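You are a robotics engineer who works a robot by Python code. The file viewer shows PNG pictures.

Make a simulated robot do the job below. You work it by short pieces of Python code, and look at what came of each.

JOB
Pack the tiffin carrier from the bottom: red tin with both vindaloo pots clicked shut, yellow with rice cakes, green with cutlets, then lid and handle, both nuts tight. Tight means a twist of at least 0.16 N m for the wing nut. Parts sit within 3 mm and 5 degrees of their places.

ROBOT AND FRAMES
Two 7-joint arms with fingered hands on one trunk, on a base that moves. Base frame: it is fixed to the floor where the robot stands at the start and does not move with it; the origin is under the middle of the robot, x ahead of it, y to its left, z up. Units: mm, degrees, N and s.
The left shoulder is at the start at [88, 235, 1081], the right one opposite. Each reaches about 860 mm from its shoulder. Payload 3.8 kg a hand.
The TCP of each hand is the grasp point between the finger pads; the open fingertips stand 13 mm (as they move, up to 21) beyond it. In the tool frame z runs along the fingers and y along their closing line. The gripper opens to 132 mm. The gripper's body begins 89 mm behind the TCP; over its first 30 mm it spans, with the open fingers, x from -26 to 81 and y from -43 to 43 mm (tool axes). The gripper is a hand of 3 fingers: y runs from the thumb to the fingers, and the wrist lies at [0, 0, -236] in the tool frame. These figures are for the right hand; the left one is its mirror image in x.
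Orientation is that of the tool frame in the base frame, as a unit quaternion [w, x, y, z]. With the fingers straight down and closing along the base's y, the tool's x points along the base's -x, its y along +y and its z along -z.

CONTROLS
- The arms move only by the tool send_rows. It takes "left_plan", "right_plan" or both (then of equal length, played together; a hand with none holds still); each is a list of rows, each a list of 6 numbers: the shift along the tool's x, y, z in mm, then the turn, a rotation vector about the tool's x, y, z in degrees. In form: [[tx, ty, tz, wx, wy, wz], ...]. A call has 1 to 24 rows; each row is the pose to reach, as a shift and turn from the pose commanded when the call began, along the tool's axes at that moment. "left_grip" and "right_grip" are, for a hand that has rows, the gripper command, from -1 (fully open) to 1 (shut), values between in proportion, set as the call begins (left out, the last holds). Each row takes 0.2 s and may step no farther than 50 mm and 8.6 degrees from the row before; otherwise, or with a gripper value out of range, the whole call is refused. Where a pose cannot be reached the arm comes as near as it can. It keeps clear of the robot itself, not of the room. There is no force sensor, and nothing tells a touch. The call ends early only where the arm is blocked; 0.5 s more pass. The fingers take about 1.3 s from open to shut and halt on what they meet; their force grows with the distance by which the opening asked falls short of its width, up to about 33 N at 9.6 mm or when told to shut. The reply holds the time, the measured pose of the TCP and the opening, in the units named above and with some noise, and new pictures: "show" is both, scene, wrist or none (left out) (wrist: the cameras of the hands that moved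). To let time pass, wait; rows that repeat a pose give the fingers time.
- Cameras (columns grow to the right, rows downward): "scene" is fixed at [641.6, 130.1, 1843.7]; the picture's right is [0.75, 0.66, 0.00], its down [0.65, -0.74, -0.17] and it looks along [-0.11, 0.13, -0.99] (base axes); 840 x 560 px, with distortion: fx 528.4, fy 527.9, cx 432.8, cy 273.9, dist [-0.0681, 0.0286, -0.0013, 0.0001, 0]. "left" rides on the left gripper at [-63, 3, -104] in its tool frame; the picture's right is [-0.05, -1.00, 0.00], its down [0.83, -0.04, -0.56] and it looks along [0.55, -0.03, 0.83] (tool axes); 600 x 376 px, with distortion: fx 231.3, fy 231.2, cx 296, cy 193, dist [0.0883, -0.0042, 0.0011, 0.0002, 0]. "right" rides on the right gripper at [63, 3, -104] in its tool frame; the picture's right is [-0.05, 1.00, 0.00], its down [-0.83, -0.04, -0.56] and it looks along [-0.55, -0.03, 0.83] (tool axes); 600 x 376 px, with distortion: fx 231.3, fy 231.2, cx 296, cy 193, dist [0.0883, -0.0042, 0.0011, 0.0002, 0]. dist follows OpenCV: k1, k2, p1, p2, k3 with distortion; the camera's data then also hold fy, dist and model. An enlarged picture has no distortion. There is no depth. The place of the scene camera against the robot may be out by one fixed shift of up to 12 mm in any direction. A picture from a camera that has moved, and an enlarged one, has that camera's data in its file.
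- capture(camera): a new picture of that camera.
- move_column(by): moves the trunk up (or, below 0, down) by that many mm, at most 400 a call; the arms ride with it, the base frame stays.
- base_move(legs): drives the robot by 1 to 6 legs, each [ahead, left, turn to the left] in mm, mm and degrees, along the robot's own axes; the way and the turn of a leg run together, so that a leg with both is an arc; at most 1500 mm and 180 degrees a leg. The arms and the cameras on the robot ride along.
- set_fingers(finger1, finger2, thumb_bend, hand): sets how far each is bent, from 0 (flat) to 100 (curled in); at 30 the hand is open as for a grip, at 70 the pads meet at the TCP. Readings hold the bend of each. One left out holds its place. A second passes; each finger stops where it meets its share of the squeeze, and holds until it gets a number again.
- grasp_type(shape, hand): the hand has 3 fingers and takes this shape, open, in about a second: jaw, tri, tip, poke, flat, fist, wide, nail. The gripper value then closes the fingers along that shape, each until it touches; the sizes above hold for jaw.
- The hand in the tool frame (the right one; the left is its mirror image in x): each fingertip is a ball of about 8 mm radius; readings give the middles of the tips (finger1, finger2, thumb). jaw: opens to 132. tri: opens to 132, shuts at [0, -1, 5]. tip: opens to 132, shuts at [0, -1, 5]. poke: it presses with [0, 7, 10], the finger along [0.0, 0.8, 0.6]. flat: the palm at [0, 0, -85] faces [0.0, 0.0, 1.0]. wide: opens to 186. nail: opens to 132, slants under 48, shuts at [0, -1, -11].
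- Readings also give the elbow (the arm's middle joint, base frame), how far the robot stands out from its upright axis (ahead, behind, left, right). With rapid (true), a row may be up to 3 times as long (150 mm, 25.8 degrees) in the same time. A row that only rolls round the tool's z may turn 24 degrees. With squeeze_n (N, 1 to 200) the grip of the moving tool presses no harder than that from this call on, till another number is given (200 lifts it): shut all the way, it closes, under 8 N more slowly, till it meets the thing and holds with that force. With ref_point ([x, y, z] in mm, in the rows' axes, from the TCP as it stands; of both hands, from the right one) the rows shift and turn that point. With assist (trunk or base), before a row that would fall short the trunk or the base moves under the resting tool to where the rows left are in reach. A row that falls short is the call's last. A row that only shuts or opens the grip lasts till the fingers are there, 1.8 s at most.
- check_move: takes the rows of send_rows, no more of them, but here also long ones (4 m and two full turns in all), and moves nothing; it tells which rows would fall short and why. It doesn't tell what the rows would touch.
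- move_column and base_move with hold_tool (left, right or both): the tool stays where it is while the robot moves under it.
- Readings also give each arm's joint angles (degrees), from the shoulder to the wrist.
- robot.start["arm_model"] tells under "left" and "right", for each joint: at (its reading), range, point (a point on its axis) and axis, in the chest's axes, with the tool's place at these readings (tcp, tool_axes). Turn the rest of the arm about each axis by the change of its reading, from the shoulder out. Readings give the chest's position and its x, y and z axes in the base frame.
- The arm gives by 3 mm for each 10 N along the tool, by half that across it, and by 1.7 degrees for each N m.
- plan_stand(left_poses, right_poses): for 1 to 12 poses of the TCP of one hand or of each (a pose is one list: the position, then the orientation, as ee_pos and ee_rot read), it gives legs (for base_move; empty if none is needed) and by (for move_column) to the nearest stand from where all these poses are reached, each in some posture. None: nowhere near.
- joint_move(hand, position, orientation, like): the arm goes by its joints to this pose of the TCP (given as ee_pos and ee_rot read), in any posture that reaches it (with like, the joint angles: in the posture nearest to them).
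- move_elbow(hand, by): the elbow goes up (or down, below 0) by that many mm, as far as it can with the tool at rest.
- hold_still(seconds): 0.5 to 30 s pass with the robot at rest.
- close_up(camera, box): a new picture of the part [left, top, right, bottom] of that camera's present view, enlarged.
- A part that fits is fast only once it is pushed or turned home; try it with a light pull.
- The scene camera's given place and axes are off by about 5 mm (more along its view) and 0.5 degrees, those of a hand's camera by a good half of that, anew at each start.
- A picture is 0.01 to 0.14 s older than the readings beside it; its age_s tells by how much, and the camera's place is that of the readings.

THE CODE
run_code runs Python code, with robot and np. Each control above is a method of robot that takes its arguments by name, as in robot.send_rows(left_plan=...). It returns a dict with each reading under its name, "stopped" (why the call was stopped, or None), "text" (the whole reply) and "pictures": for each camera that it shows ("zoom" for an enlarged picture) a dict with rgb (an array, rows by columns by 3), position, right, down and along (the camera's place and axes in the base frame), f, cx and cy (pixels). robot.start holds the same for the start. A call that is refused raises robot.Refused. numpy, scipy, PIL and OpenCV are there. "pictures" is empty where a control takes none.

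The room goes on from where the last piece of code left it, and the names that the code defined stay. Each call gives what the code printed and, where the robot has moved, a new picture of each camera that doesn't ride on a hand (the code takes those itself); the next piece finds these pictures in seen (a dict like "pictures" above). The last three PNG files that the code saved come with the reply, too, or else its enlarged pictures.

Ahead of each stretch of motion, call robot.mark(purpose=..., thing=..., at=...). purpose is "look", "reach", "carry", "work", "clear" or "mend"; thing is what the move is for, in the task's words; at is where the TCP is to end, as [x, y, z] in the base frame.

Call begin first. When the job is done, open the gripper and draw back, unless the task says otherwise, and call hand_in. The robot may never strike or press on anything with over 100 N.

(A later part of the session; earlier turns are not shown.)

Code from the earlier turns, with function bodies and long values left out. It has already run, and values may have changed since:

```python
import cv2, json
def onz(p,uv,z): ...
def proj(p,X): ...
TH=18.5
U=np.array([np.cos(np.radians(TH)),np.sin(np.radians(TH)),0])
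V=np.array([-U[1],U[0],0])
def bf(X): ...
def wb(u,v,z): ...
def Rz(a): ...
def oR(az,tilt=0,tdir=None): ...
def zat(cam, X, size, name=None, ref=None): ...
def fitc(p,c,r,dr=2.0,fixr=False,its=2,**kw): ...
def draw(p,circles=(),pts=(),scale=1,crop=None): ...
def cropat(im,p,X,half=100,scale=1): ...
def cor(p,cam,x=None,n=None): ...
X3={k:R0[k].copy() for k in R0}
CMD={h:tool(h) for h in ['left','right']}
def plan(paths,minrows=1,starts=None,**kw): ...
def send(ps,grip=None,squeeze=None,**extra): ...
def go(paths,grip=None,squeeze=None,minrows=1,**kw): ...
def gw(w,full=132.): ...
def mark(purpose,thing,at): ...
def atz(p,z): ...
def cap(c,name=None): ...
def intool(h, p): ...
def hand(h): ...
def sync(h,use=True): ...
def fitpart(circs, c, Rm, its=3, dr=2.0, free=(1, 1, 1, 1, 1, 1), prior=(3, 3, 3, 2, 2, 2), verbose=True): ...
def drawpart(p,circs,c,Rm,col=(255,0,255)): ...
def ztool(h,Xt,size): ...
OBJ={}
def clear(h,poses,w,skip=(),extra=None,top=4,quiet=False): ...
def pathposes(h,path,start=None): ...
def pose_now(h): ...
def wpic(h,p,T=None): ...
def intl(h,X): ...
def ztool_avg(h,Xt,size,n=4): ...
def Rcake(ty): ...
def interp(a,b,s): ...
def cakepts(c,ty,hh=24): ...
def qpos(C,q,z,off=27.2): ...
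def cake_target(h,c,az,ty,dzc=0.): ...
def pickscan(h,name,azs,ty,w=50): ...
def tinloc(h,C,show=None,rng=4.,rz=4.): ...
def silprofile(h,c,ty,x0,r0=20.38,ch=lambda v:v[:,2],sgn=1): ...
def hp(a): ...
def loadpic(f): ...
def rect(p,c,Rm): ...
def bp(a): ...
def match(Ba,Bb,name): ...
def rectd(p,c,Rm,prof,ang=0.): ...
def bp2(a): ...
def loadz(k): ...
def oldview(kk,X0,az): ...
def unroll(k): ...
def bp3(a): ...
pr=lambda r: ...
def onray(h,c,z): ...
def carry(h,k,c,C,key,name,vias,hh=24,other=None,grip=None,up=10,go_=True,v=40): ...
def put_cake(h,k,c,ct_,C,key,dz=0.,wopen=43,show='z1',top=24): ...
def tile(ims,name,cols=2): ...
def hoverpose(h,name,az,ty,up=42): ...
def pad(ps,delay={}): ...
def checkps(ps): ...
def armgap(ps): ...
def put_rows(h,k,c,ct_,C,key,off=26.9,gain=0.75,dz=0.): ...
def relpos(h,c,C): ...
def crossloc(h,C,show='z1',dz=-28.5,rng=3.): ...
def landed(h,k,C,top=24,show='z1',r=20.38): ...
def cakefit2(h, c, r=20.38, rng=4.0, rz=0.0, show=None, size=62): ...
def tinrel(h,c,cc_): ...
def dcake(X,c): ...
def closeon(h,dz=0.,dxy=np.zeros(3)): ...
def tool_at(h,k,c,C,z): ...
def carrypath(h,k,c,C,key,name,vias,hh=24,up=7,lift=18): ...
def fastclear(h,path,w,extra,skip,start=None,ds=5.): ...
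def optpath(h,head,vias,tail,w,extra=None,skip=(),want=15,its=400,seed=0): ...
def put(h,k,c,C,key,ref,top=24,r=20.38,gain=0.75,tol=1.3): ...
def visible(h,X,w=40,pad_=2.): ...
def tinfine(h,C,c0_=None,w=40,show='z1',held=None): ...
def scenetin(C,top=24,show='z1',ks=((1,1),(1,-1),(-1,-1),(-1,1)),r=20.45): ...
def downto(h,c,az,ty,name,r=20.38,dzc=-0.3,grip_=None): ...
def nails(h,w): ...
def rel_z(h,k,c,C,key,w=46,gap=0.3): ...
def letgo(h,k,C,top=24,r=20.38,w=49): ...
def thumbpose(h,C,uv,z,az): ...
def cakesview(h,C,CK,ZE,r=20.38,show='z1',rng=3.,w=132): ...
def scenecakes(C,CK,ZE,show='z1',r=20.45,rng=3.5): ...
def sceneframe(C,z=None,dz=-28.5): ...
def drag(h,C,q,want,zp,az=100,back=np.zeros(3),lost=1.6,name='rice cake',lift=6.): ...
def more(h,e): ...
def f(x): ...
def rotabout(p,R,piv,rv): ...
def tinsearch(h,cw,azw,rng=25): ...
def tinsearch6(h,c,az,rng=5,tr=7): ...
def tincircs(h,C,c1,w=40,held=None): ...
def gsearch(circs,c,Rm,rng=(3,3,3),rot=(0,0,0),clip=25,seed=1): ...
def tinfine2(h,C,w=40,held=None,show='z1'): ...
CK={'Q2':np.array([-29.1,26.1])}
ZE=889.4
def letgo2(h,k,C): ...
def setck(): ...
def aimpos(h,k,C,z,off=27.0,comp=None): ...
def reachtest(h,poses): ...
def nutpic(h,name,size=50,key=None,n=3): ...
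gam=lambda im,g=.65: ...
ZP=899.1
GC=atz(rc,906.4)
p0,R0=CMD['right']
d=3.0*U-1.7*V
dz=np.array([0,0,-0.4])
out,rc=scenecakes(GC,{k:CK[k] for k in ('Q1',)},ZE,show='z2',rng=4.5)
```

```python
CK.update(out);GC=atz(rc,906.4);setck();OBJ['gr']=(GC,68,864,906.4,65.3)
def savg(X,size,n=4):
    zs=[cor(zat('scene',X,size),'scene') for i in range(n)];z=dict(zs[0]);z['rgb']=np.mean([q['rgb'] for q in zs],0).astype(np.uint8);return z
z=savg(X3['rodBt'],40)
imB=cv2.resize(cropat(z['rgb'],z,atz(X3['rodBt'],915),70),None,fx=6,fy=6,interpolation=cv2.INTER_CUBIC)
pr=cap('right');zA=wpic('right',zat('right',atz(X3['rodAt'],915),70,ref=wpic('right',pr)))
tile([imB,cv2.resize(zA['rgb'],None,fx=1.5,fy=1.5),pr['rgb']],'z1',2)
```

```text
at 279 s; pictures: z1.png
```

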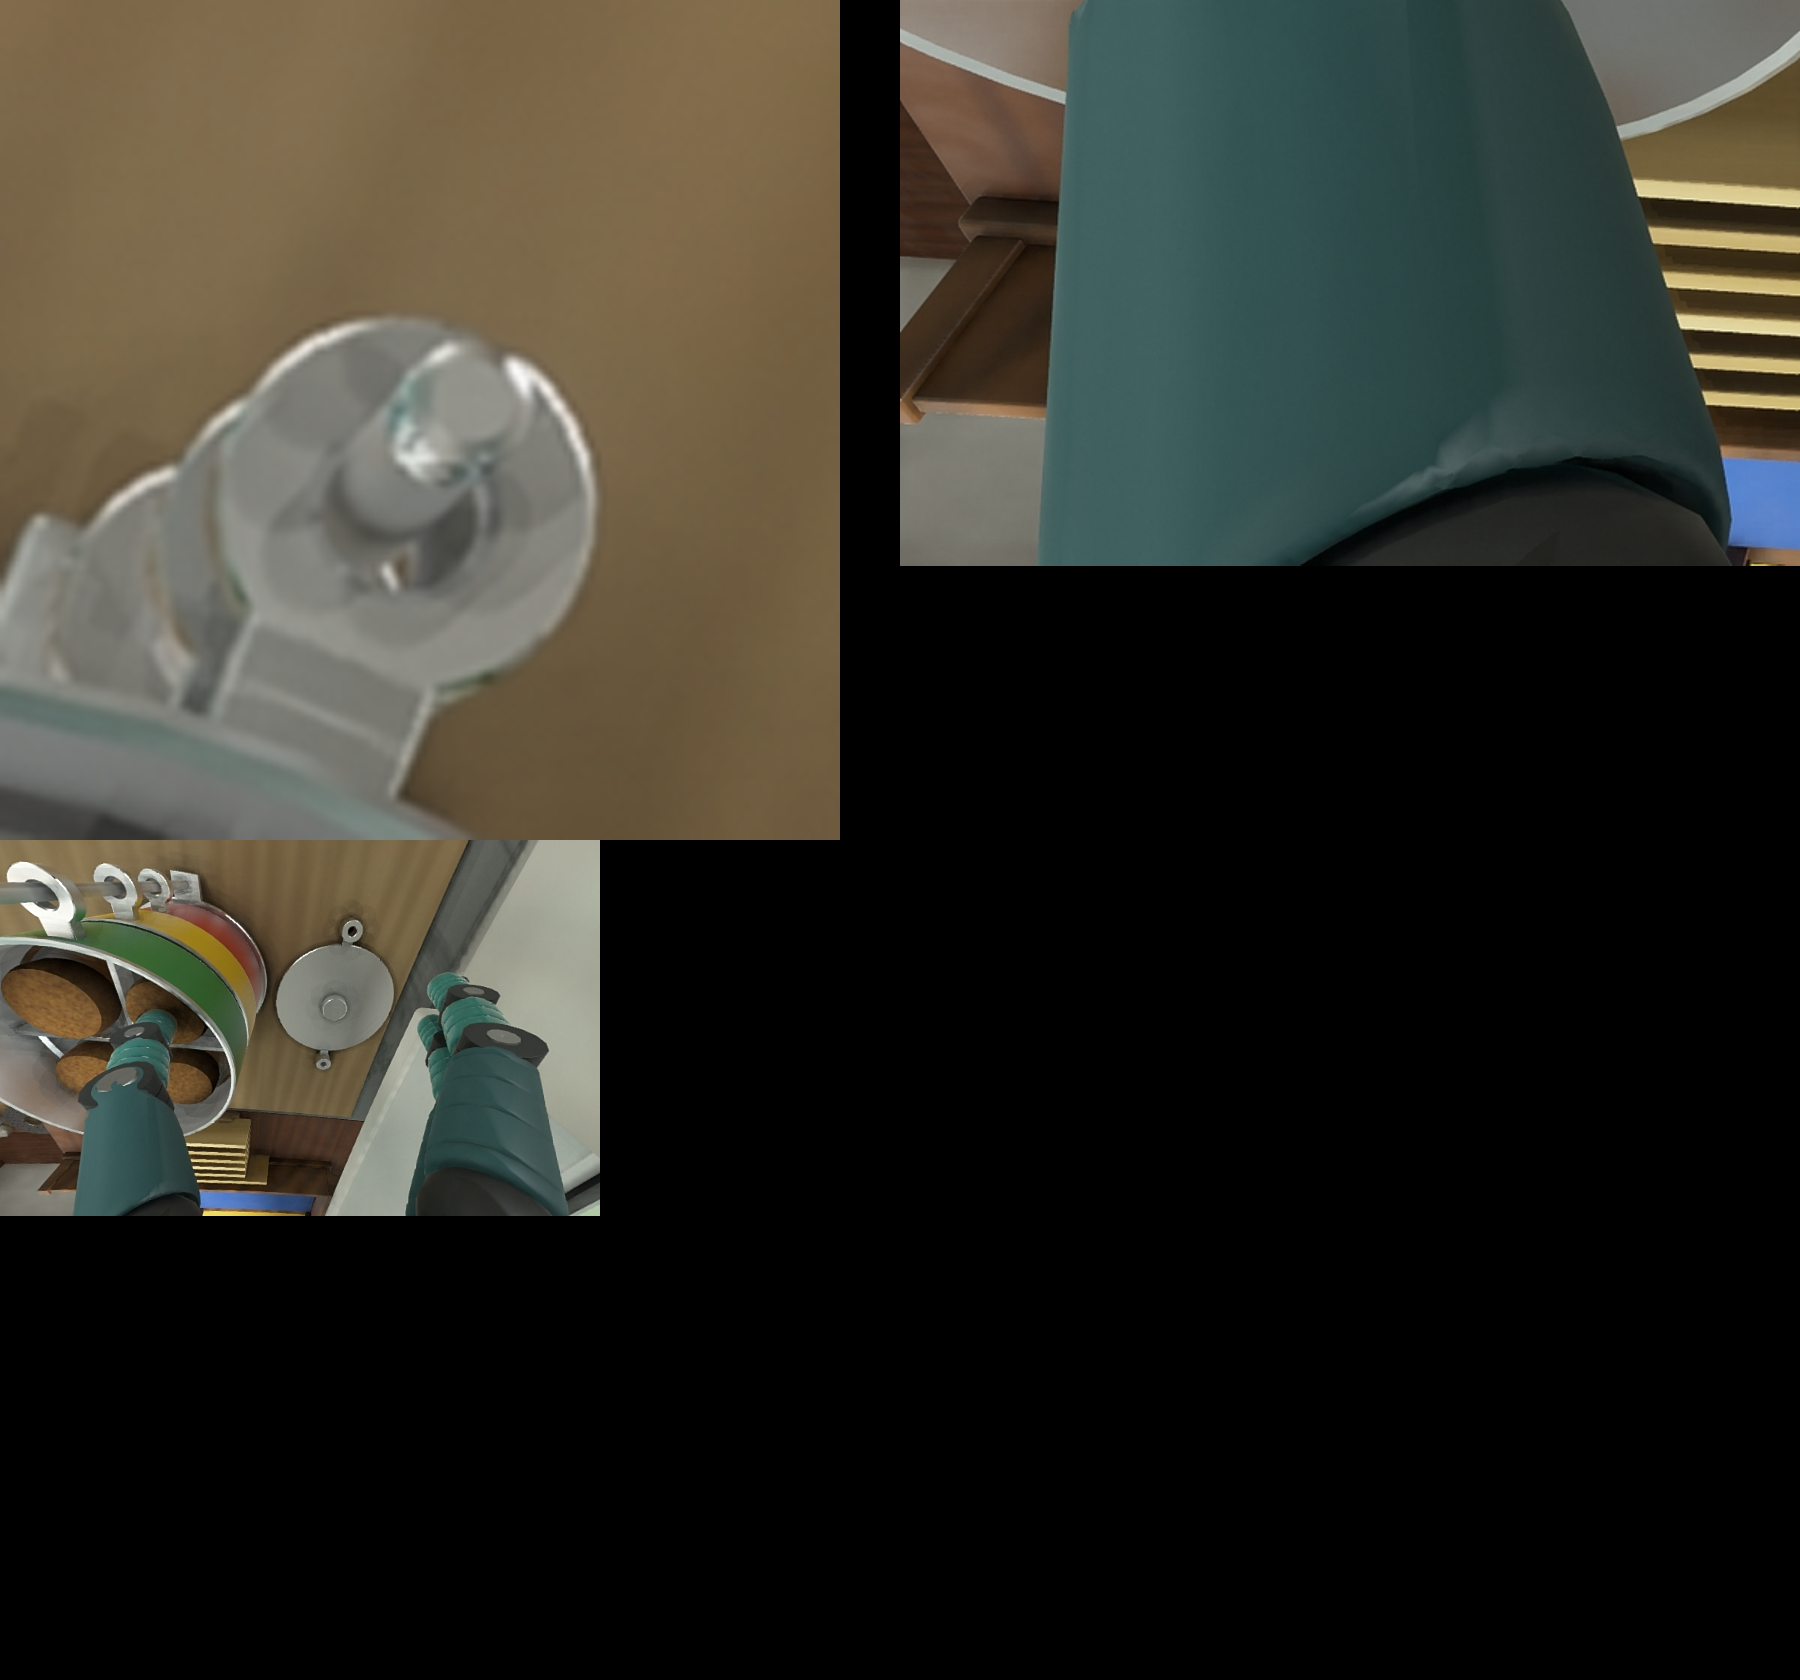

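```python
q0=proj(z,atz(X3['rodBt'],915))[0].astype(int)
def pix(x,y): return np.array([q0[0]-70+(x+.5)/6-.5,q0[1]-70+(y+.5)/6-.5])
rt=onz(z,pix(468,397),940.8);ec=fitc(z,onz(z,pix(410,505),900.4),9.4,1.5,its=3);print('rod top',bf(rt),'ear',bf(ec['c']),ec['r'],ec['n'],'d',bf(ec['c'])-bf(rt))
ims=[];ref=wpic('right',pr)
for zz in (900.4,857.8,815.5):
    zz_=wpic('right',zat('right',atz(rt,zz),38,ref=ref))
    circs=[(zz_,(0,0,0),9.4,dict(a0=-40,a1=220,n=80)),(zz_,(0,0,0),4.7,dict(n=60,w=.5,dr=1))]
    c,R_=gsearch(circs,atz(rt,zz),Rz(TH),(4,4,.01));c,R_=fitpart(circs,c,R_,dr=.8,free=(1,1,0,0,0,0));print(zz,bf(c))
    ims.append(draw(zz_,[(c,9.4),(c,4.7),(c,4.0)]))
tile(ims,'z1',3)
```

```text
rod top [210.35 303.86 940.8 ] ear [211.75 303.19 900.4 ] 9.419825096285514 67 d [  1.4   -0.67 -40.4 ]
  search [ 0.64 -0.6   0.01  0.   -0.    0.  ] -3.92
  fit [(68, 50, 0.02), (48, 48, -0.0)]
900.4 [210.77 303.13 900.41]
  search [-0.17  0.76  0.01  0.   -0.    0.  ] -3.79
  fit [(68, 55, 0.02), (49, 49, 0.06)]
857.8 [210.44 304.64 857.81]
  search [-1.51 -0.8   0.01  0.   -0.   -0.  ] -3.85
  fit [(68, 55, 0.01), (48, 48, 0.01)]
815.5 [208.65 303.63 815.51]
at 279 s; pictures: z1.png
```

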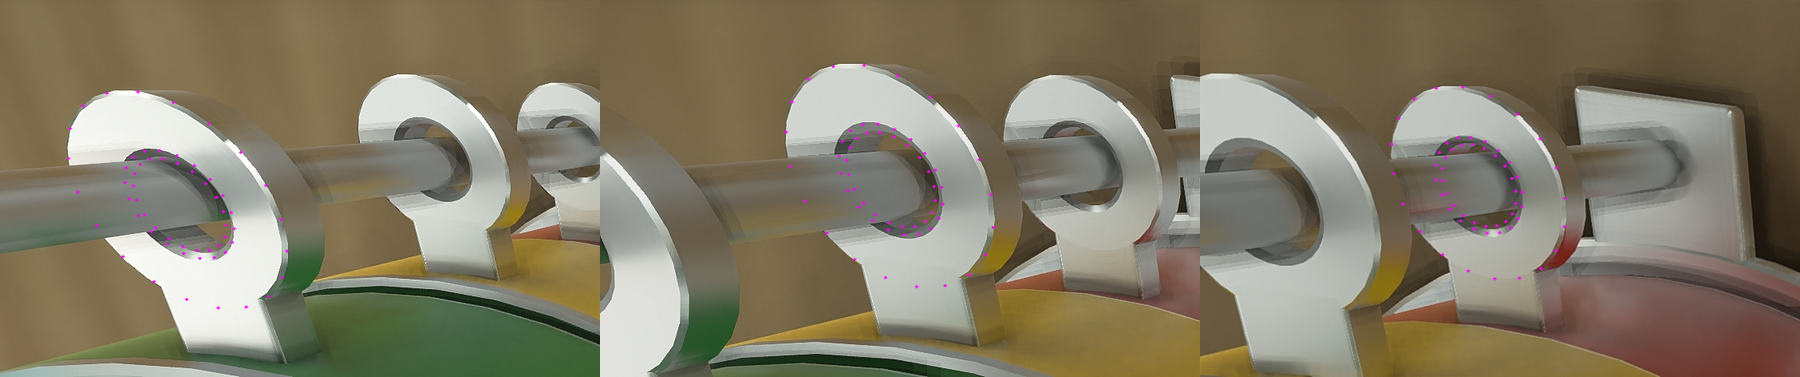

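```python
print(bf(X3['lid']),bf(X3['lidE1']),bf(X3['lidE2']),[k for k in X3])
zl=wpic('right',zat('right',atz(X3['lid'],768),50,ref=ref))
ze=wpic('right',zat('right',atz(X3['lidE2'],766),40,ref=ref))
tile([draw(zl,[(atz(X3['lid'],774),14),(atz(X3['lid'],761),14)],scale=1.5),draw(ze,[(X3['lidE2'],9.4),(X3['lidE2'],4)],scale=1.5)],'z1',2)
for az in (105,115,125,135,145):
    print(az,end=' ');clear('right',[(atz(X3['lid'],zz),oR(az)) for zz in range(778,960,8)],45,skip=('lid','lidknob','board'))
```

```text
[362.13 205.27 760.51] [364.15 123.27 772.96] [360.12 287.29 772.96] ['rodA', 'rodB', 'rodAt', 'rodBt', 'yelE1', 'yelE2', 'yelC', 'redE1', 'redE2', 'ring1', 'ring2', 'grE1', 'grE2', 'blue1', 'blue2', 'nut1', 'nut2', 'cut4', 'cut3', 'cut2', 'cut1', 'rice4', 'rice1', 'rice2', 'rice3', 'pot1', 'pot2', 'lid', 'lidE1', 'lidE2', 'h1', 'h2', 'base', 'red', 'yel', 'gr', 'handle', 'blue1d', 'red2', 'red2E1', 'red2E2', 'rodBth', 'earA1', 'blue2d', 'blue3d', 'blue4d']
105   clear right [('sillR', 8.5), ('gr', 22.2), ('yel', 23.2), ('stack', 24.9)]
115   clear right [('sillR', 9.5), ('gr', 28.3), ('yel', 29.5), ('stack', 31.1)]
125   clear right [('sillR', 12.1), ('gr', 34.5), ('yel', 37.4), ('stack', 38.8)]
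135   clear right [('sillR', 16.2), ('gr', 23.0), ('yel', 28.8), ('lidE2', 32.4)]
145   clear right [('gr', 12.7), ('yel', 20.3), ('sillR', 22.5), ('lidE2', 26.7)]
at 279 s; pictures: z1.png
```

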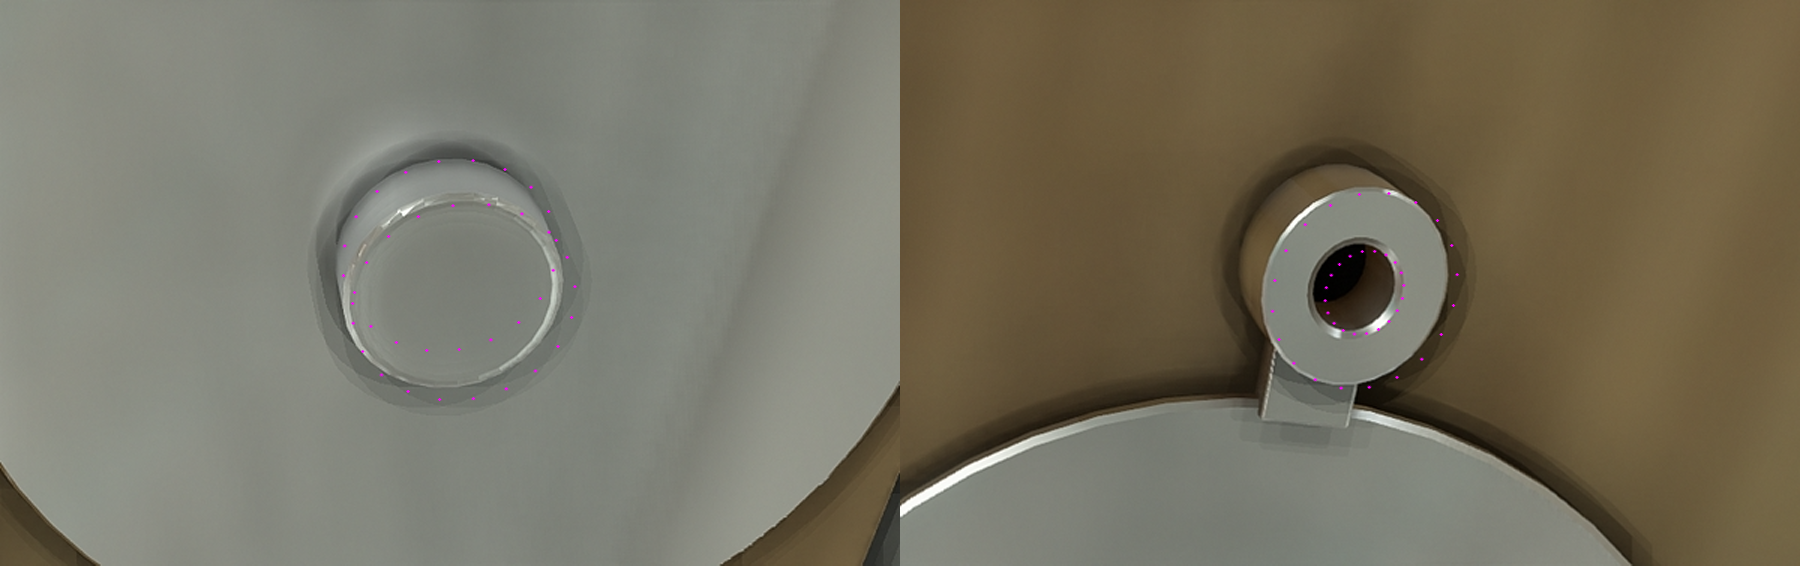

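```python
p0,R0=CMD['right']
up=[(p0+[0,0,8],R0),(p0+[0,0,22]+1*U,R0),(p0+[0,0,34]+10*U-6*V,R0)]
HL=(atz(X3['lid'],812),oR(130))
mark('clear','cutlet',up[-1][0]);send({'right':up})
pathR=[(atz(X3['lid'],900)-6*U+6*V,interp(CMD['right'],HL,.6)[1],30),HL]
for w,a,b in ((132,0,45),(90,20,80),(45,40,120)): clear('right',pathposes('right',pathR)[a:b],w,skip=('lidknob',))
ps=plan({'right':pathR},v=30);print(len(ps['right']),[bf(p).round().tolist() for p,R in ps['right']]);print(checkps(ps))
```

```text
right at [321.6 257.2 936.1] err [-0.76  1.99  0.1 ] [ 0.14 -0.22  0.16] w 132.0 q [124.3, 26.0, -74.0, 51.9, 95.7, -96.4, 41.2]
  clear right [('gr', 1.7), ('c4', 17.1), ('c3', 23.8), ('yel', 41.6)]
  clear right [('gr', 3.0), ('sillR', 25.5), ('c3', 29.9), ('c4', 31.1)]
  clear right [('gr', 17.1), ('sillR', 18.2), ('lid', 38.2), ('yel', 38.6)]
8 [[328.0, 247.0, 930.0], [340.0, 231.0, 916.0], [351.0, 218.0, 900.0], [357.0, 210.0, 880.0], [359.0, 208.0, 855.0], [361.0, 207.0, 834.0], [362.0, 206.0, 820.0], [362.0, 205.0, 812.0]]
8 rows; every row is in reach
True
at 280 s; pictures: scene
```

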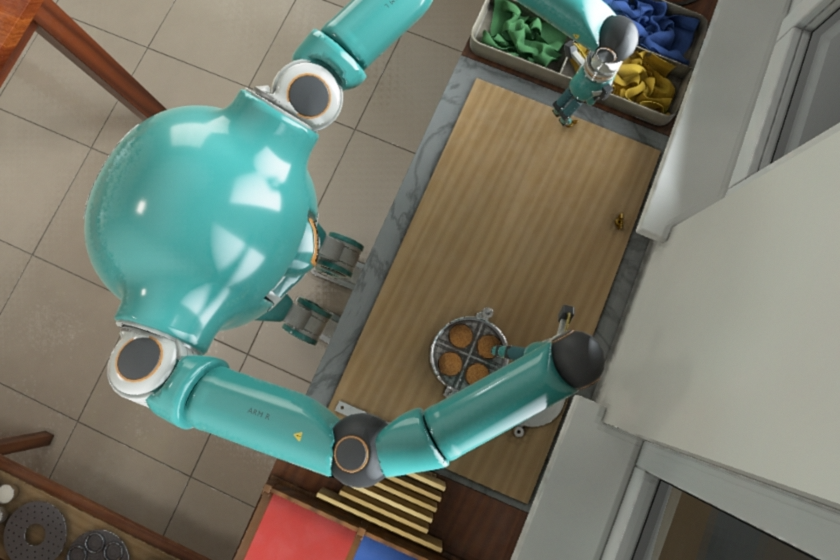

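```python
pathR=[(wb(362,210,940),interp(CMD['right'],HL,.75)[1],22),HL]
ps=plan({'right':pathR},v=30);print(len(ps['right']),[bf(p).round().tolist() for p,R in ps['right']])
for i,P in enumerate(ps['right']): print(i,end='');clear('right',[P],max(45,132-14*(i+1)),skip=('lidknob',),top=2)
assert checkps(ps)
mark('reach','lid',HL[0]);send(ps,grip={'right':gw(45)});sync('right');hand('right')
out,rc=scenecakes(GC,{k:CK[k] for k in ('Q1','Q2','Q3')},ZE,show=None,rng=4.5)
ck=intl('right',atz(X3['lid'],772));zk=ztool_avg('right',ck,50,3)
tile([cv2.resize(zk['rgb'],None,fx=1.5,fy=1.5,interpolation=cv2.INTER_CUBIC),cap('right')['rgb']],'z1',2)
```

```text
11 [[327.0, 249.0, 937.0], [338.0, 236.0, 938.0], [350.0, 224.0, 939.0], [357.0, 215.0, 935.0], [361.0, 210.0, 926.0], [362.0, 209.0, 906.0], [362.0, 208.0, 878.0], [362.0, 207.0, 852.0], [362.0, 206.0, 832.0], [362.0, 206.0, 819.0], [362.0, 205.0, 812.0]]
0  clear right [('gr', 20.6), ('c3', 32.5)]
1  clear right [('gr', 18.3), ('c4', 41.4)]
2  clear right [('gr', 28.6), ('c4', 51.4)]
3  clear right [('gr', 40.3), ('c4', 61.2)]
4  clear right [('gr', 46.1), ('wall', 63.9)]
5  clear right [('gr', 42.7), ('c4', 60.0)]
6  clear right [('gr', 38.0), ('sillR', 48.5)]
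7  clear right [('sillR', 31.1), ('gr', 37.7)]
8  clear right [('sillR', 22.2), ('gr', 39.0)]
9  clear right [('sillR', 19.5), ('gr', 34.2)]
10  clear right [('sillR', 18.2), ('gr', 31.2)]
11 rows; every row is in reach
right at [363.6 205.9 811.5] err [ 1.24  1.08 -0.5 ] [ 0.11 -0.03 -0.3 ] w 45.6 q [113.8, 25.1, -77.7, 43.8, 91.2, -86.2, 1.2]
right cam [1.27 1.03 1.05] read [ 1.24  1.08 -0.5 ] rot [ 0.08 -0.   -0.3 ]
right clock 282.0 w 45.6 bend [57.0, 56.0, 56.0] [[12.1, 30.1, 4.7], [-12.2, 31.1, 5.1], [-0.4, -31.6, 4.2]]
rim [211.24 220.73 906.4 ] 182
Q1 [26.59 28.  ] moved [-0.03  0.05] 80
Q2 [-28.04  26.2 ] moved [ 0.01 -0.  ] 77
Q3 [-26.6  -27.53] moved [0.   0.02] 90
at 282 s; pictures: scene, z1.png
```

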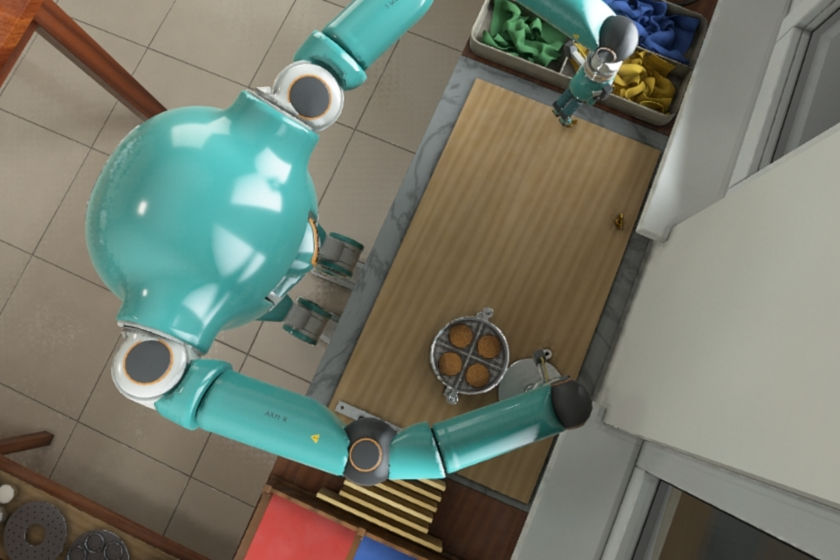

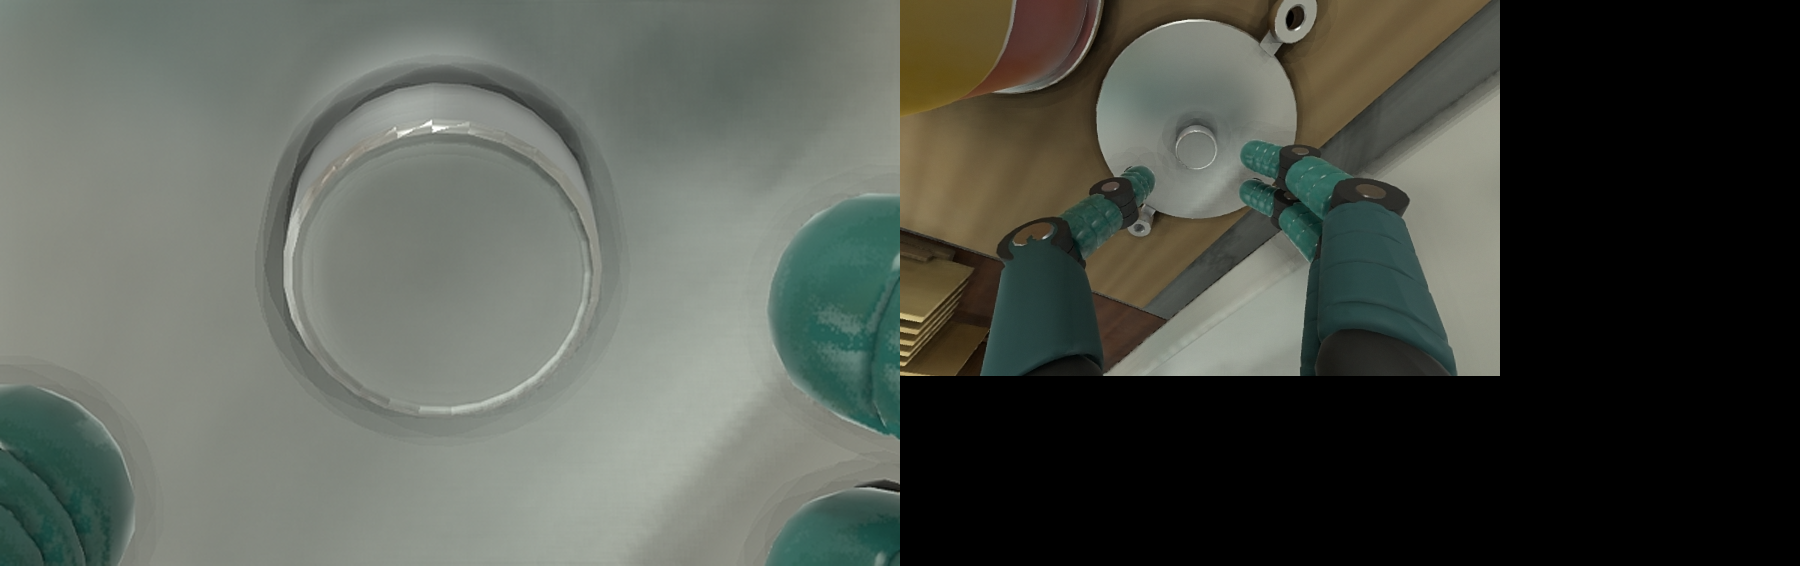

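```python
T=pose_now('right');Rl=T[1].T@Rz(TH+91.5);cl0=intl('right',atz(X3['lid'],760.8))
zd=ztool('right',cl0,200);zE2=ztool('right',cl0+Rl@[82,0,12],30);zE1=ztool('right',cl0+Rl@[-82,0,12],30)
circs=[(zd,(0,0,-.5),68,dict(n=240))]
c,R_=gsearch(circs,cl0,Rl,(3,3,3));c,R_=fitpart(circs,c,R_,dr=1,free=(1,1,1,0,0,0));print('disc',c,bf(T[0]+T[1]@c))
cD=c.copy()
def freefit(z,c0_,r,dr=1.0,rng=(2,2,2),fixr=False,**kw):
    cs=[(z,(0,0,0),r,kw)];c,_=gsearch(cs,c0_,Rl,rng);c,_=fitpart(cs,c,Rl,dr=dr,free=(1,1,1,0,0,0),prior=(9,9,9,1,1,1));return c
e2=freefit(zE2,cD+Rl@[82,0,12],9.4,a0=-150,a1=150,n=70);print('sleeve2',Rl.T@(e2-cD))
for r in (13.6,14,14.4):
    kt=freefit(zk,cD+Rl@[0,0,11],r,n=90,rng=(2,2,4),dr=.6);print('knob',r,Rl.T@(kt-cD))
def dcirc(z,lst,sc=1.5):
    im=cv2.resize(z['rgb'],None,fx=sc,fy=sc,interpolation=cv2.INTER_CUBIC);A=np.radians(np.arange(0,360,8))
    for c,Rm,r,col in lst:
        for q in (proj(z,c+np.c_[r*np.cos(A),r*np.sin(A),0*A]@Rm.T)+.5)*sc-.5:
            if abs(q).max()<1e4: cv2.circle(im,(int(q[0]*16),int(q[1]*16)),18,col,-1,cv2.LINE_AA,4)
    return im
M,Gn,Cy=(255,0,255),(0,255,0),(0,200,255)
tile([dcirc(zk,[(cD,Rl,14,Gn),(cD+Rl@[0,0,10],Rl,14,M),(cD+Rl@[0,0,11],Rl,13,Cy)]),dcirc(zE2,[(e2,Rl,9.4,M),(e2,Rl,4.3,M)]),dcirc(zE1,[(cD+Rl@[-82,0,12],Rl,9.4,M)]),dcirc(zd,[(cD,Rl,68,M)])],'z1',2)
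```

```text
search [ 0.76 -0.76 -0.49 -0.   -0.    0.  ] -4.36
  fit [(182, 148, -0.01)]
disc [ 1.02 -1.32 50.9 ] [361.09 205.54 761.2 ]
  search [-0.22  0.29 -0.14 -0.    0.    0.  ] -3.53
  fit [(48, 48, 0.0)]
sleeve2 [81.95 -0.36 12.25]
  search [-1.12 -0.47  1.71 -0.    0.    0.  ] -3.71
  fit [(83, 66, -0.03)]
knob 13.6 [-1.16 -0.37  9.26]
  search [-1.89 -0.51  4.    0.    0.   -0.  ] -3.39
  fit [(83, 65, -0.02)]
knob 14 [-2.71 -1.47  4.91]
  search [ 2.    0.63 -0.89 -0.   -0.    0.  ] -2.8
  fit [(63, 36, -0.03)]
knob 14.4 [ 1.16  0.95 10.8 ]
at 282 s; pictures: z1.png
```

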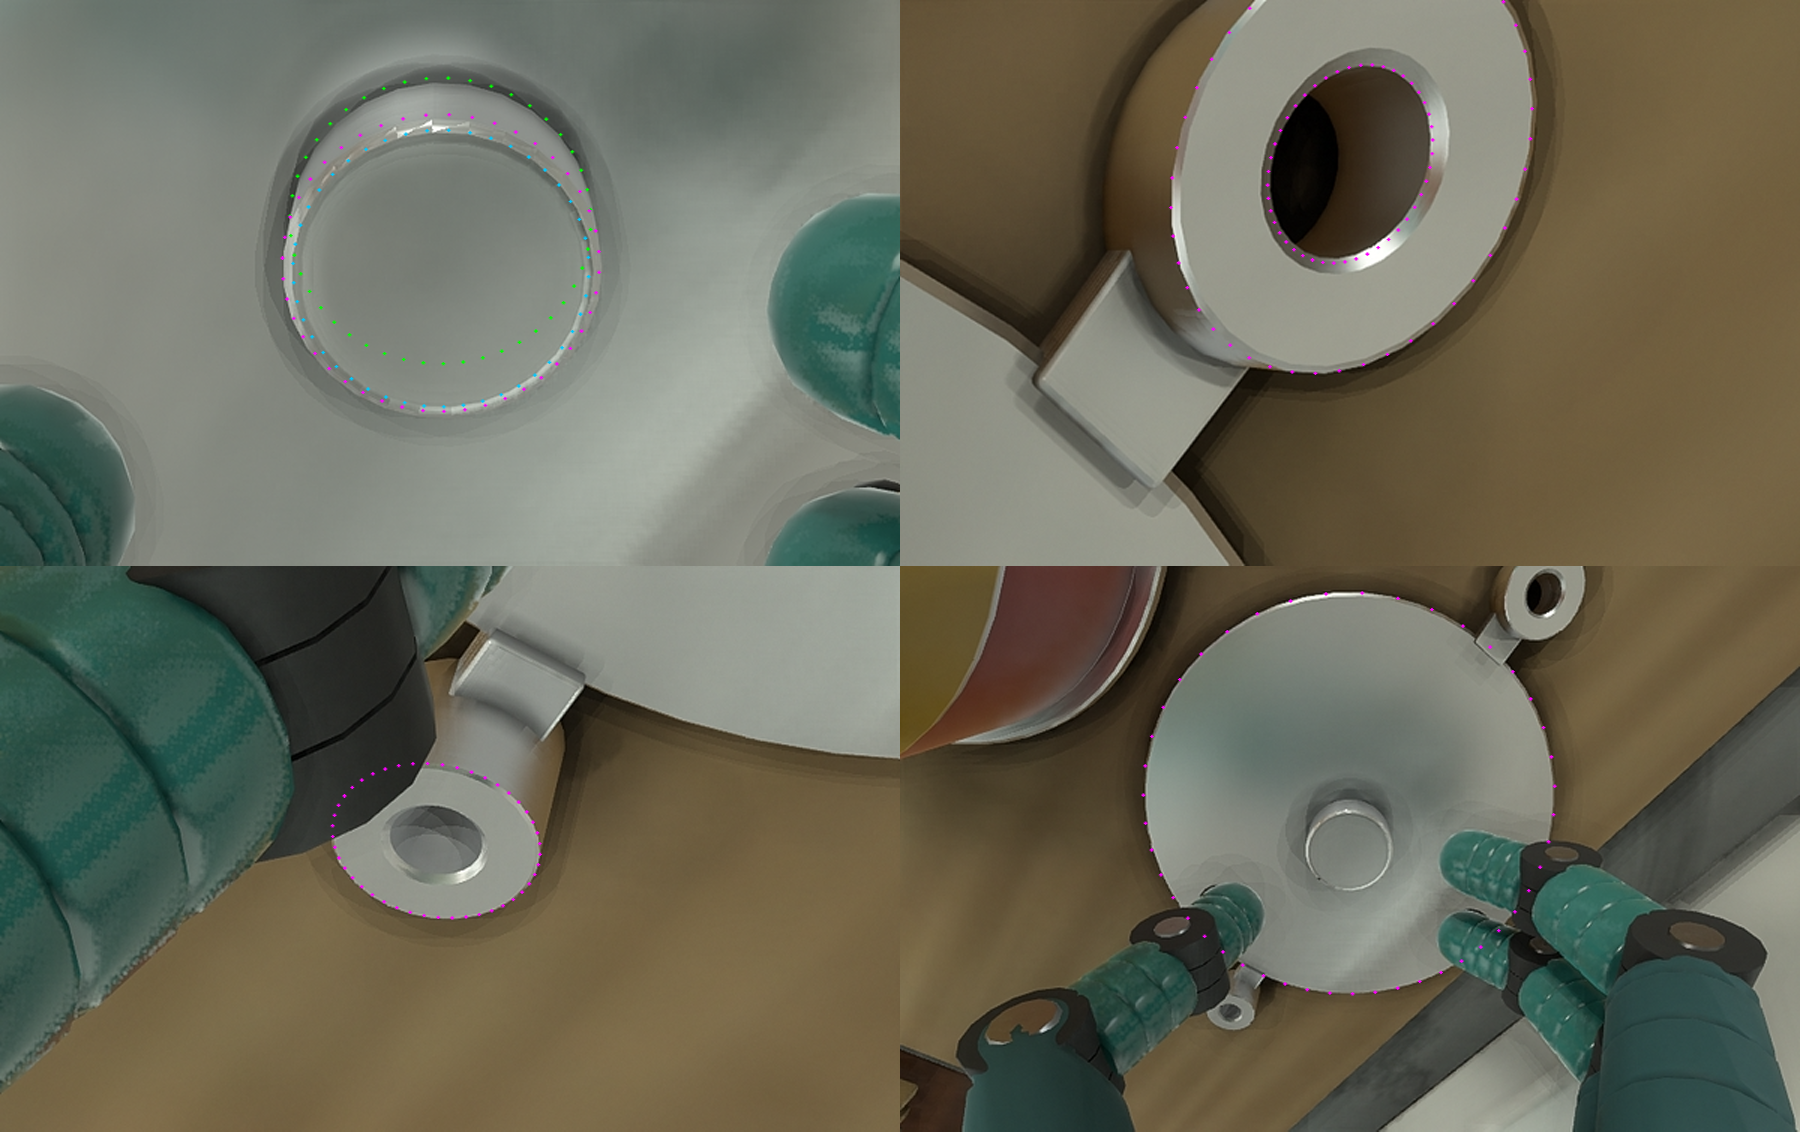

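```python
T=pose_now('right');p0,R0=CMD['right'];Rg=oR(135)
cg=np.array([0,1.5,17.2])   # disc edge plane in the tool frame at the grip (disc top about 1.2 higher)
pg=p0+T[1]@cD-Rg@cg;print(bf(pg))
path=[(atz(pg,p0[2]-16),interp(CMD['right'],(pg,Rg),.8)[1],8),(pg,Rg)]
clear('right',pathposes('right',path),45,skip=('lidknob','lid'))
mark('reach','lid',pg);go({'right':path},grip={'right':gw(39)},v=12,v1=2,ad=3);sync('right',False);hand('right')
def biglid(h,c,Rm,rng=(2,2,2),rot=(0,0,1),show='z1',w=30):
    pt=intool(h,cap(h));circs=[]
    A=np.arange(0,360,2.);X=c+(np.c_[68*np.cos(np.radians(A)),68*np.sin(np.radians(A)),0*A-.5])@Rm.T;uv=proj(pt,X)
    ok=visible(h,X,w)&(uv[:,0]>6)&(uv[:,0]<594)&(uv[:,1]>6)&(uv[:,1]<370)&(abs(np.sin(np.radians(A)))>.17)
    for a in range(0,360,45):
        m=ok&(A>=a)&(A<a+45)
        if m.sum()<6: continue
        a0,a1=A[m].min(),A[m].max();am=np.radians((a0+a1)/2);z=intool(h,zat(h,c+Rm@[68*np.cos(am),68*np.sin(am),0],60,ref=pt))
        circs.append((z,(0,0,-.5),68,dict(a0=a0,a1=a1,n=int(m.sum()),w=.6)))
    for sg in (1,-1):
        z=intool(h,zat(h,c+Rm@[82*sg,0,12],30,ref=pt));circs+=[(z,(82*sg,0,12.25),9.4,dict(n=70)),(z,(82*sg,0,12.25),4.85,dict(n=40,dr=.5,w=.5))]
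    c,Rm=gsearch(circs,c,Rm,rng,rot);c,Rm=fitpart(circs,c,Rm,dr=.8,its=3,prior=(3,3,3,1,1,1))
    if show:
        zs=[];[zs.append(q[0]) for q in circs if not any(q[0] is y for y in zs)]
        tile([cv2.resize(drawpart(z,circs,c,Rm),None,fx=.75,fy=.75,interpolation=cv2.INTER_AREA) for z in zs]+[cv2.resize(pt['rgb'],None,fx=.75,fy=.75,interpolation=cv2.INTER_AREA)],show,4)
    T=pose_now(h);Rw=T[1]@Rm;print('  lid in tool',c,'up',Rm[:,2].round(4).tolist(),'| board',bf(T[0]+T[1]@c),'az',round(np.degrees(np.arctan2(Rw[1,0],Rw[0,0]))-TH,2),'up',(Rz(-TH)@Rw[:,2]).round(4).tolist())
    return c,Rm
cL,RL_=biglid('right',cg,pose_now('right')[1].T@Rz(TH+91.3),w=39)
```

```text
[359.54 204.29 778.32]
  clear right [('board', 7.9), ('sillR', 18.0), ('gr', 20.3), ('yel', 26.6)]
right at [358.2 205.6 777.6] err [-1.71  0.82 -0.72] [ 0.  -0.  -0.1] w 38.0 q [110.6, 24.7, -78.0, 44.8, 89.4, -83.5, -3.0]
right cam [-0.97 -1.3  -0.6 ] read [-1.71  0.82 -0.72] rot [-0.02  0.   -0.12]
right clock 283.3 w 38.0 bend [58.0, 58.0, 58.0] [[11.7, 27.0, 5.7], [-11.3, 28.1, 6.0], [-0.5, -29.5, 4.3]]
  search [-1.94  1.19 -0.76  0.    0.    0.16] -4.34
  fit [(17, 17, 0.01), (22, 22, 0.05), (23, 23, -0.06), (18, 18, 0.05), (20, 20, -0.01), (16, 14, -0.23), (68, 61, 0.02), (35, 35, 0.0), (68, 64, 0.05), (24, 24, -0.13)]
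  lid in tool [-1.95  2.76 16.62] up [0.0047, -0.002, -1.0] | board [361.79 205.01 761.17] az 91.4 up [-0.0046, 0.0023, 1.0]
at 283 s; pictures: scene, z1.png
```

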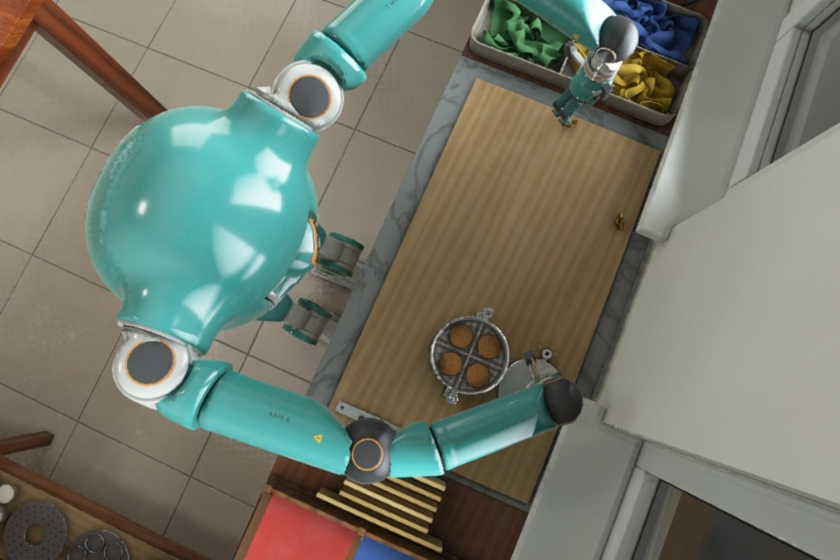

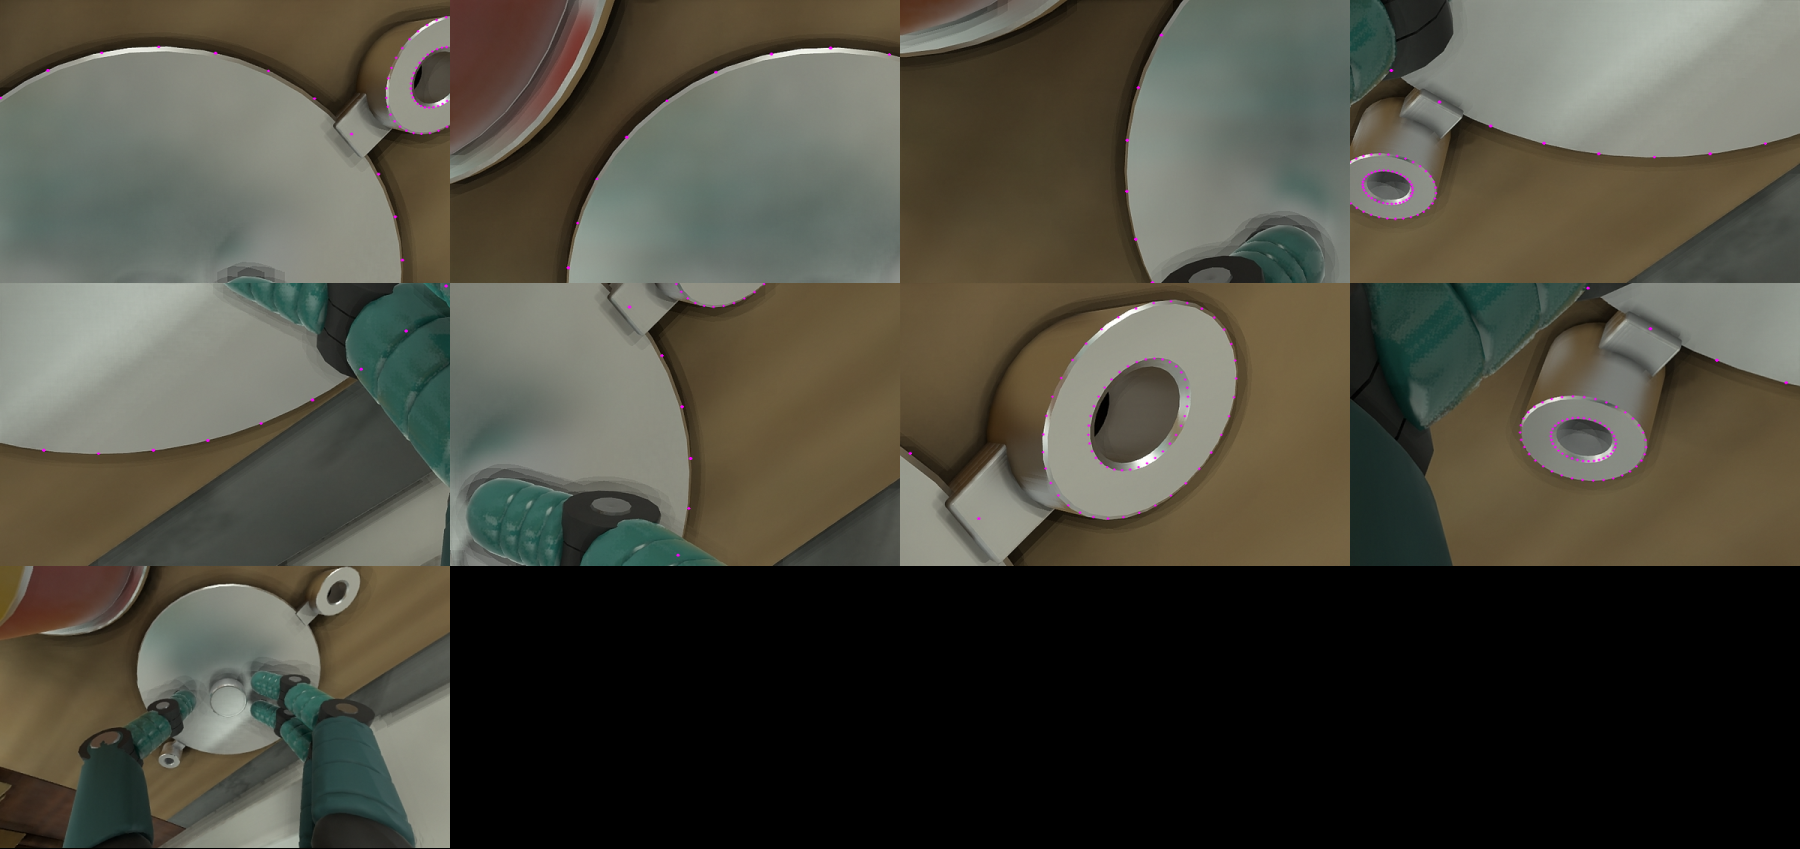

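```python
p0,R0=CMD['right'];p1=p0+R0@[-1.7,1.0,0.9]
send({'right':[(p1,R0)]*3},grip={'right':gw(10)},squeeze=12);sync('right',False);hand('right')
cL,RL_=biglid('right',np.array([0,1.5,16.]),RL_,w=26,show=None)
zk=ztool_avg('right',cL+[0,0,-8],60,2);tile([cv2.resize(zk['rgb'],None,fx=1.5,fy=1.5,interpolation=cv2.INTER_CUBIC),cap('right')['rgb']],'z1',2)
```

```text
right at [361.4 204.2 776.9] err [-0.18  0.38 -0.52] [ 0.   -0.    0.26] w 21.3 q [110.6, 24.1, -77.9, 43.2, 89.3, -83.4, -4.6]
right cam [-0.88 -2.25 -1.66] read [-0.18  0.38 -0.52] rot [0.04 0.   0.2 ]
right clock 284.4 w 21.3 bend [64.0, 65.0, 64.0] [[12.1, 17.6, 4.8], [-11.5, 16.9, 4.8], [0.1, -18.0, 2.9]]
  search [ 0.8  -0.14 -0.8   0.    0.   -0.4 ] -4.16
  fit [(17, 17, 0.01), (22, 22, 0.05), (23, 23, -0.09), (18, 18, 0.05), (18, 18, -0.0), (17, 14, -0.24), (54, 49, 0.02), (36, 36, -0.0), (68, 60, 0.01), (26, 26, -0.11)]
  lid in tool [ 0.81  1.32 15.25] up [0.0037, -0.0014, -1.0] | board [361.17 204.74 761.3 ] az 91.33 up [-0.0038, 0.001, 1.0]
at 284 s; pictures: scene, z1.png
```

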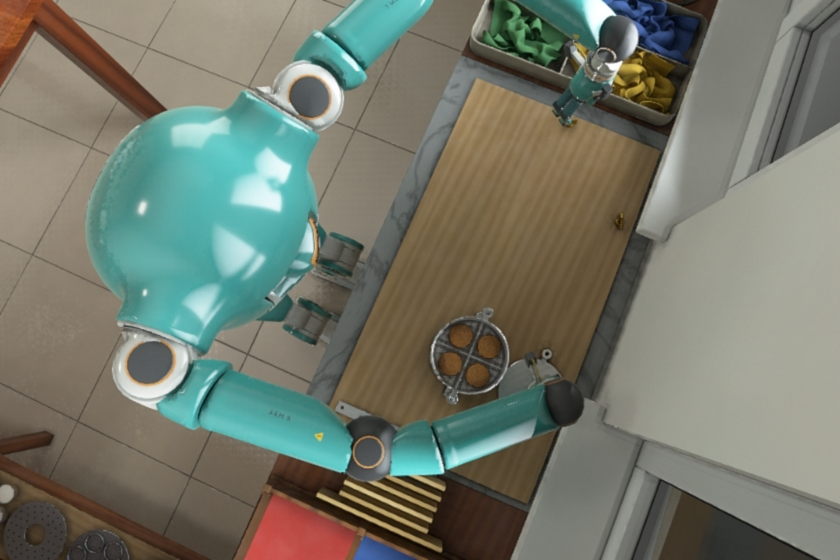

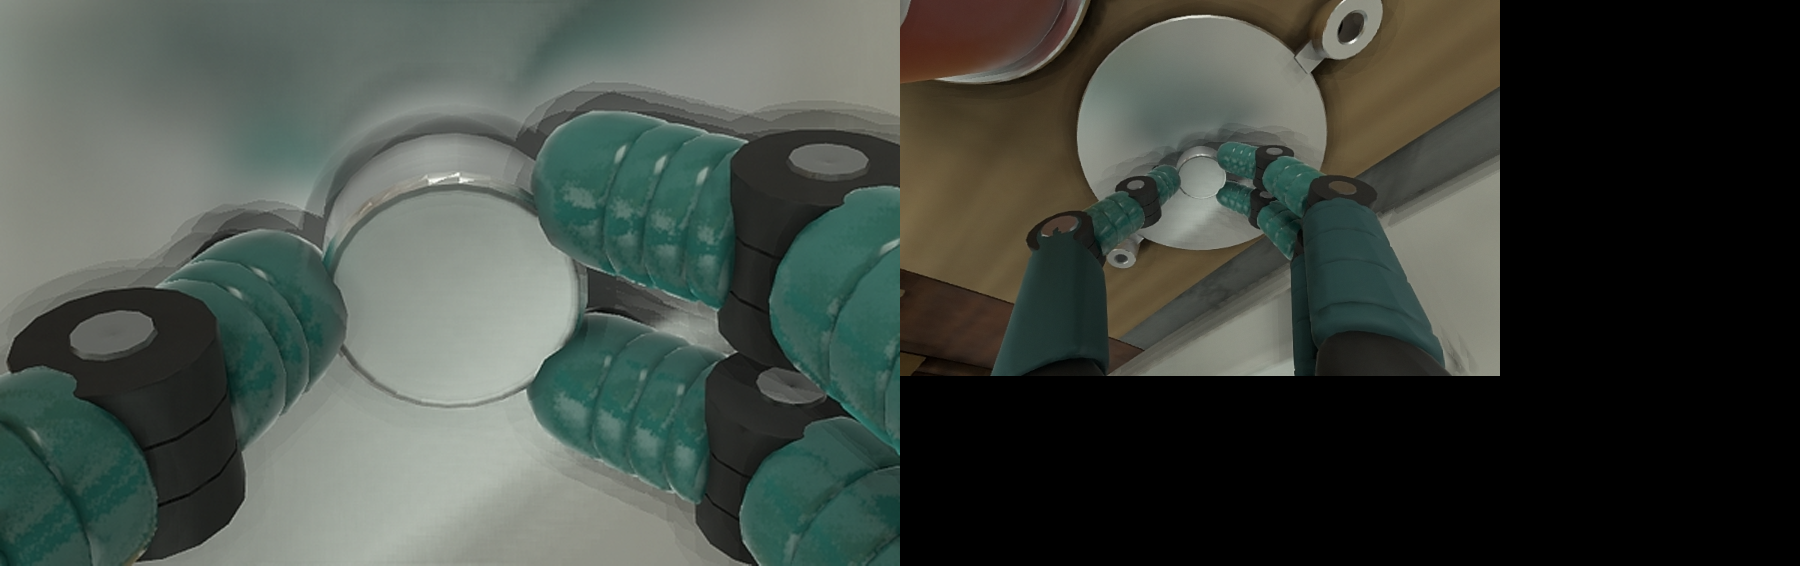

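```python
ims=[];ZS={}
for k in ('rodAt','rodBt'):
    z=savg(X3[k],40,5);ZS[k]=z;im=cropat(z['rgb'],z,X3[k],40);ims.append(cv2.resize(im,None,fx=10,fy=10,interpolation=cv2.INTER_CUBIC));print(k,proj(z,X3[k])[0],z['f'])
tile(ims,'z2',2)
p0,R0=CMD['right']
mark('carry','lid',p0+[0,0,40]);send({'right':[(p0+[0,0,d],R0) for d in (3,9,19,31,40)]});sync('right');hand('right')
cL2,RL2=biglid('right',cL,RL_,w=26,rng=(2,2,3),rot=(3,3,1))
```

```text
rodAt [417.49 297.29] 3142.4
rodBt [416.41 297.6 ] 3149.8
right at [361.7 205.3 817.2] err [-0.28  1.48 -0.22] [ 0.   -0.    0.26] w 20.1 q [114.8, 25.8, -79.0, 44.7, 92.7, -86.2, -3.8]
right cam [-0.19  0.87  1.57] read [-0.28  1.48 -0.22] rot [0.01 0.05 0.25]
right clock 285.9 w 20.1 bend [64.0, 65.0, 64.0] [[12.1, 17.6, 4.8], [-11.5, 16.9, 4.8], [1.2, -17.7, 3.2]]
  search [-0.07  0.1   0.1   0.01  0.22 -0.03] -4.05
  fit [(13, 13, 0.03), (22, 18, -0.22), (23, 23, -0.0), (18, 18, 0.05), (18, 18, -0.01), (17, 16, -0.01), (57, 49, 0.03), (28, 28, 0.05), (67, 62, 0.01), (29, 29, -0.14)]
  lid in tool [ 0.74  1.62 15.63] up [0.0121, 0.0019, -0.9999] | board [362.11 205.98 802.04] az 91.24 up [-0.0065, 0.0094, 0.9999]
at 286 s; pictures: scene, z2.png, z1.png
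```

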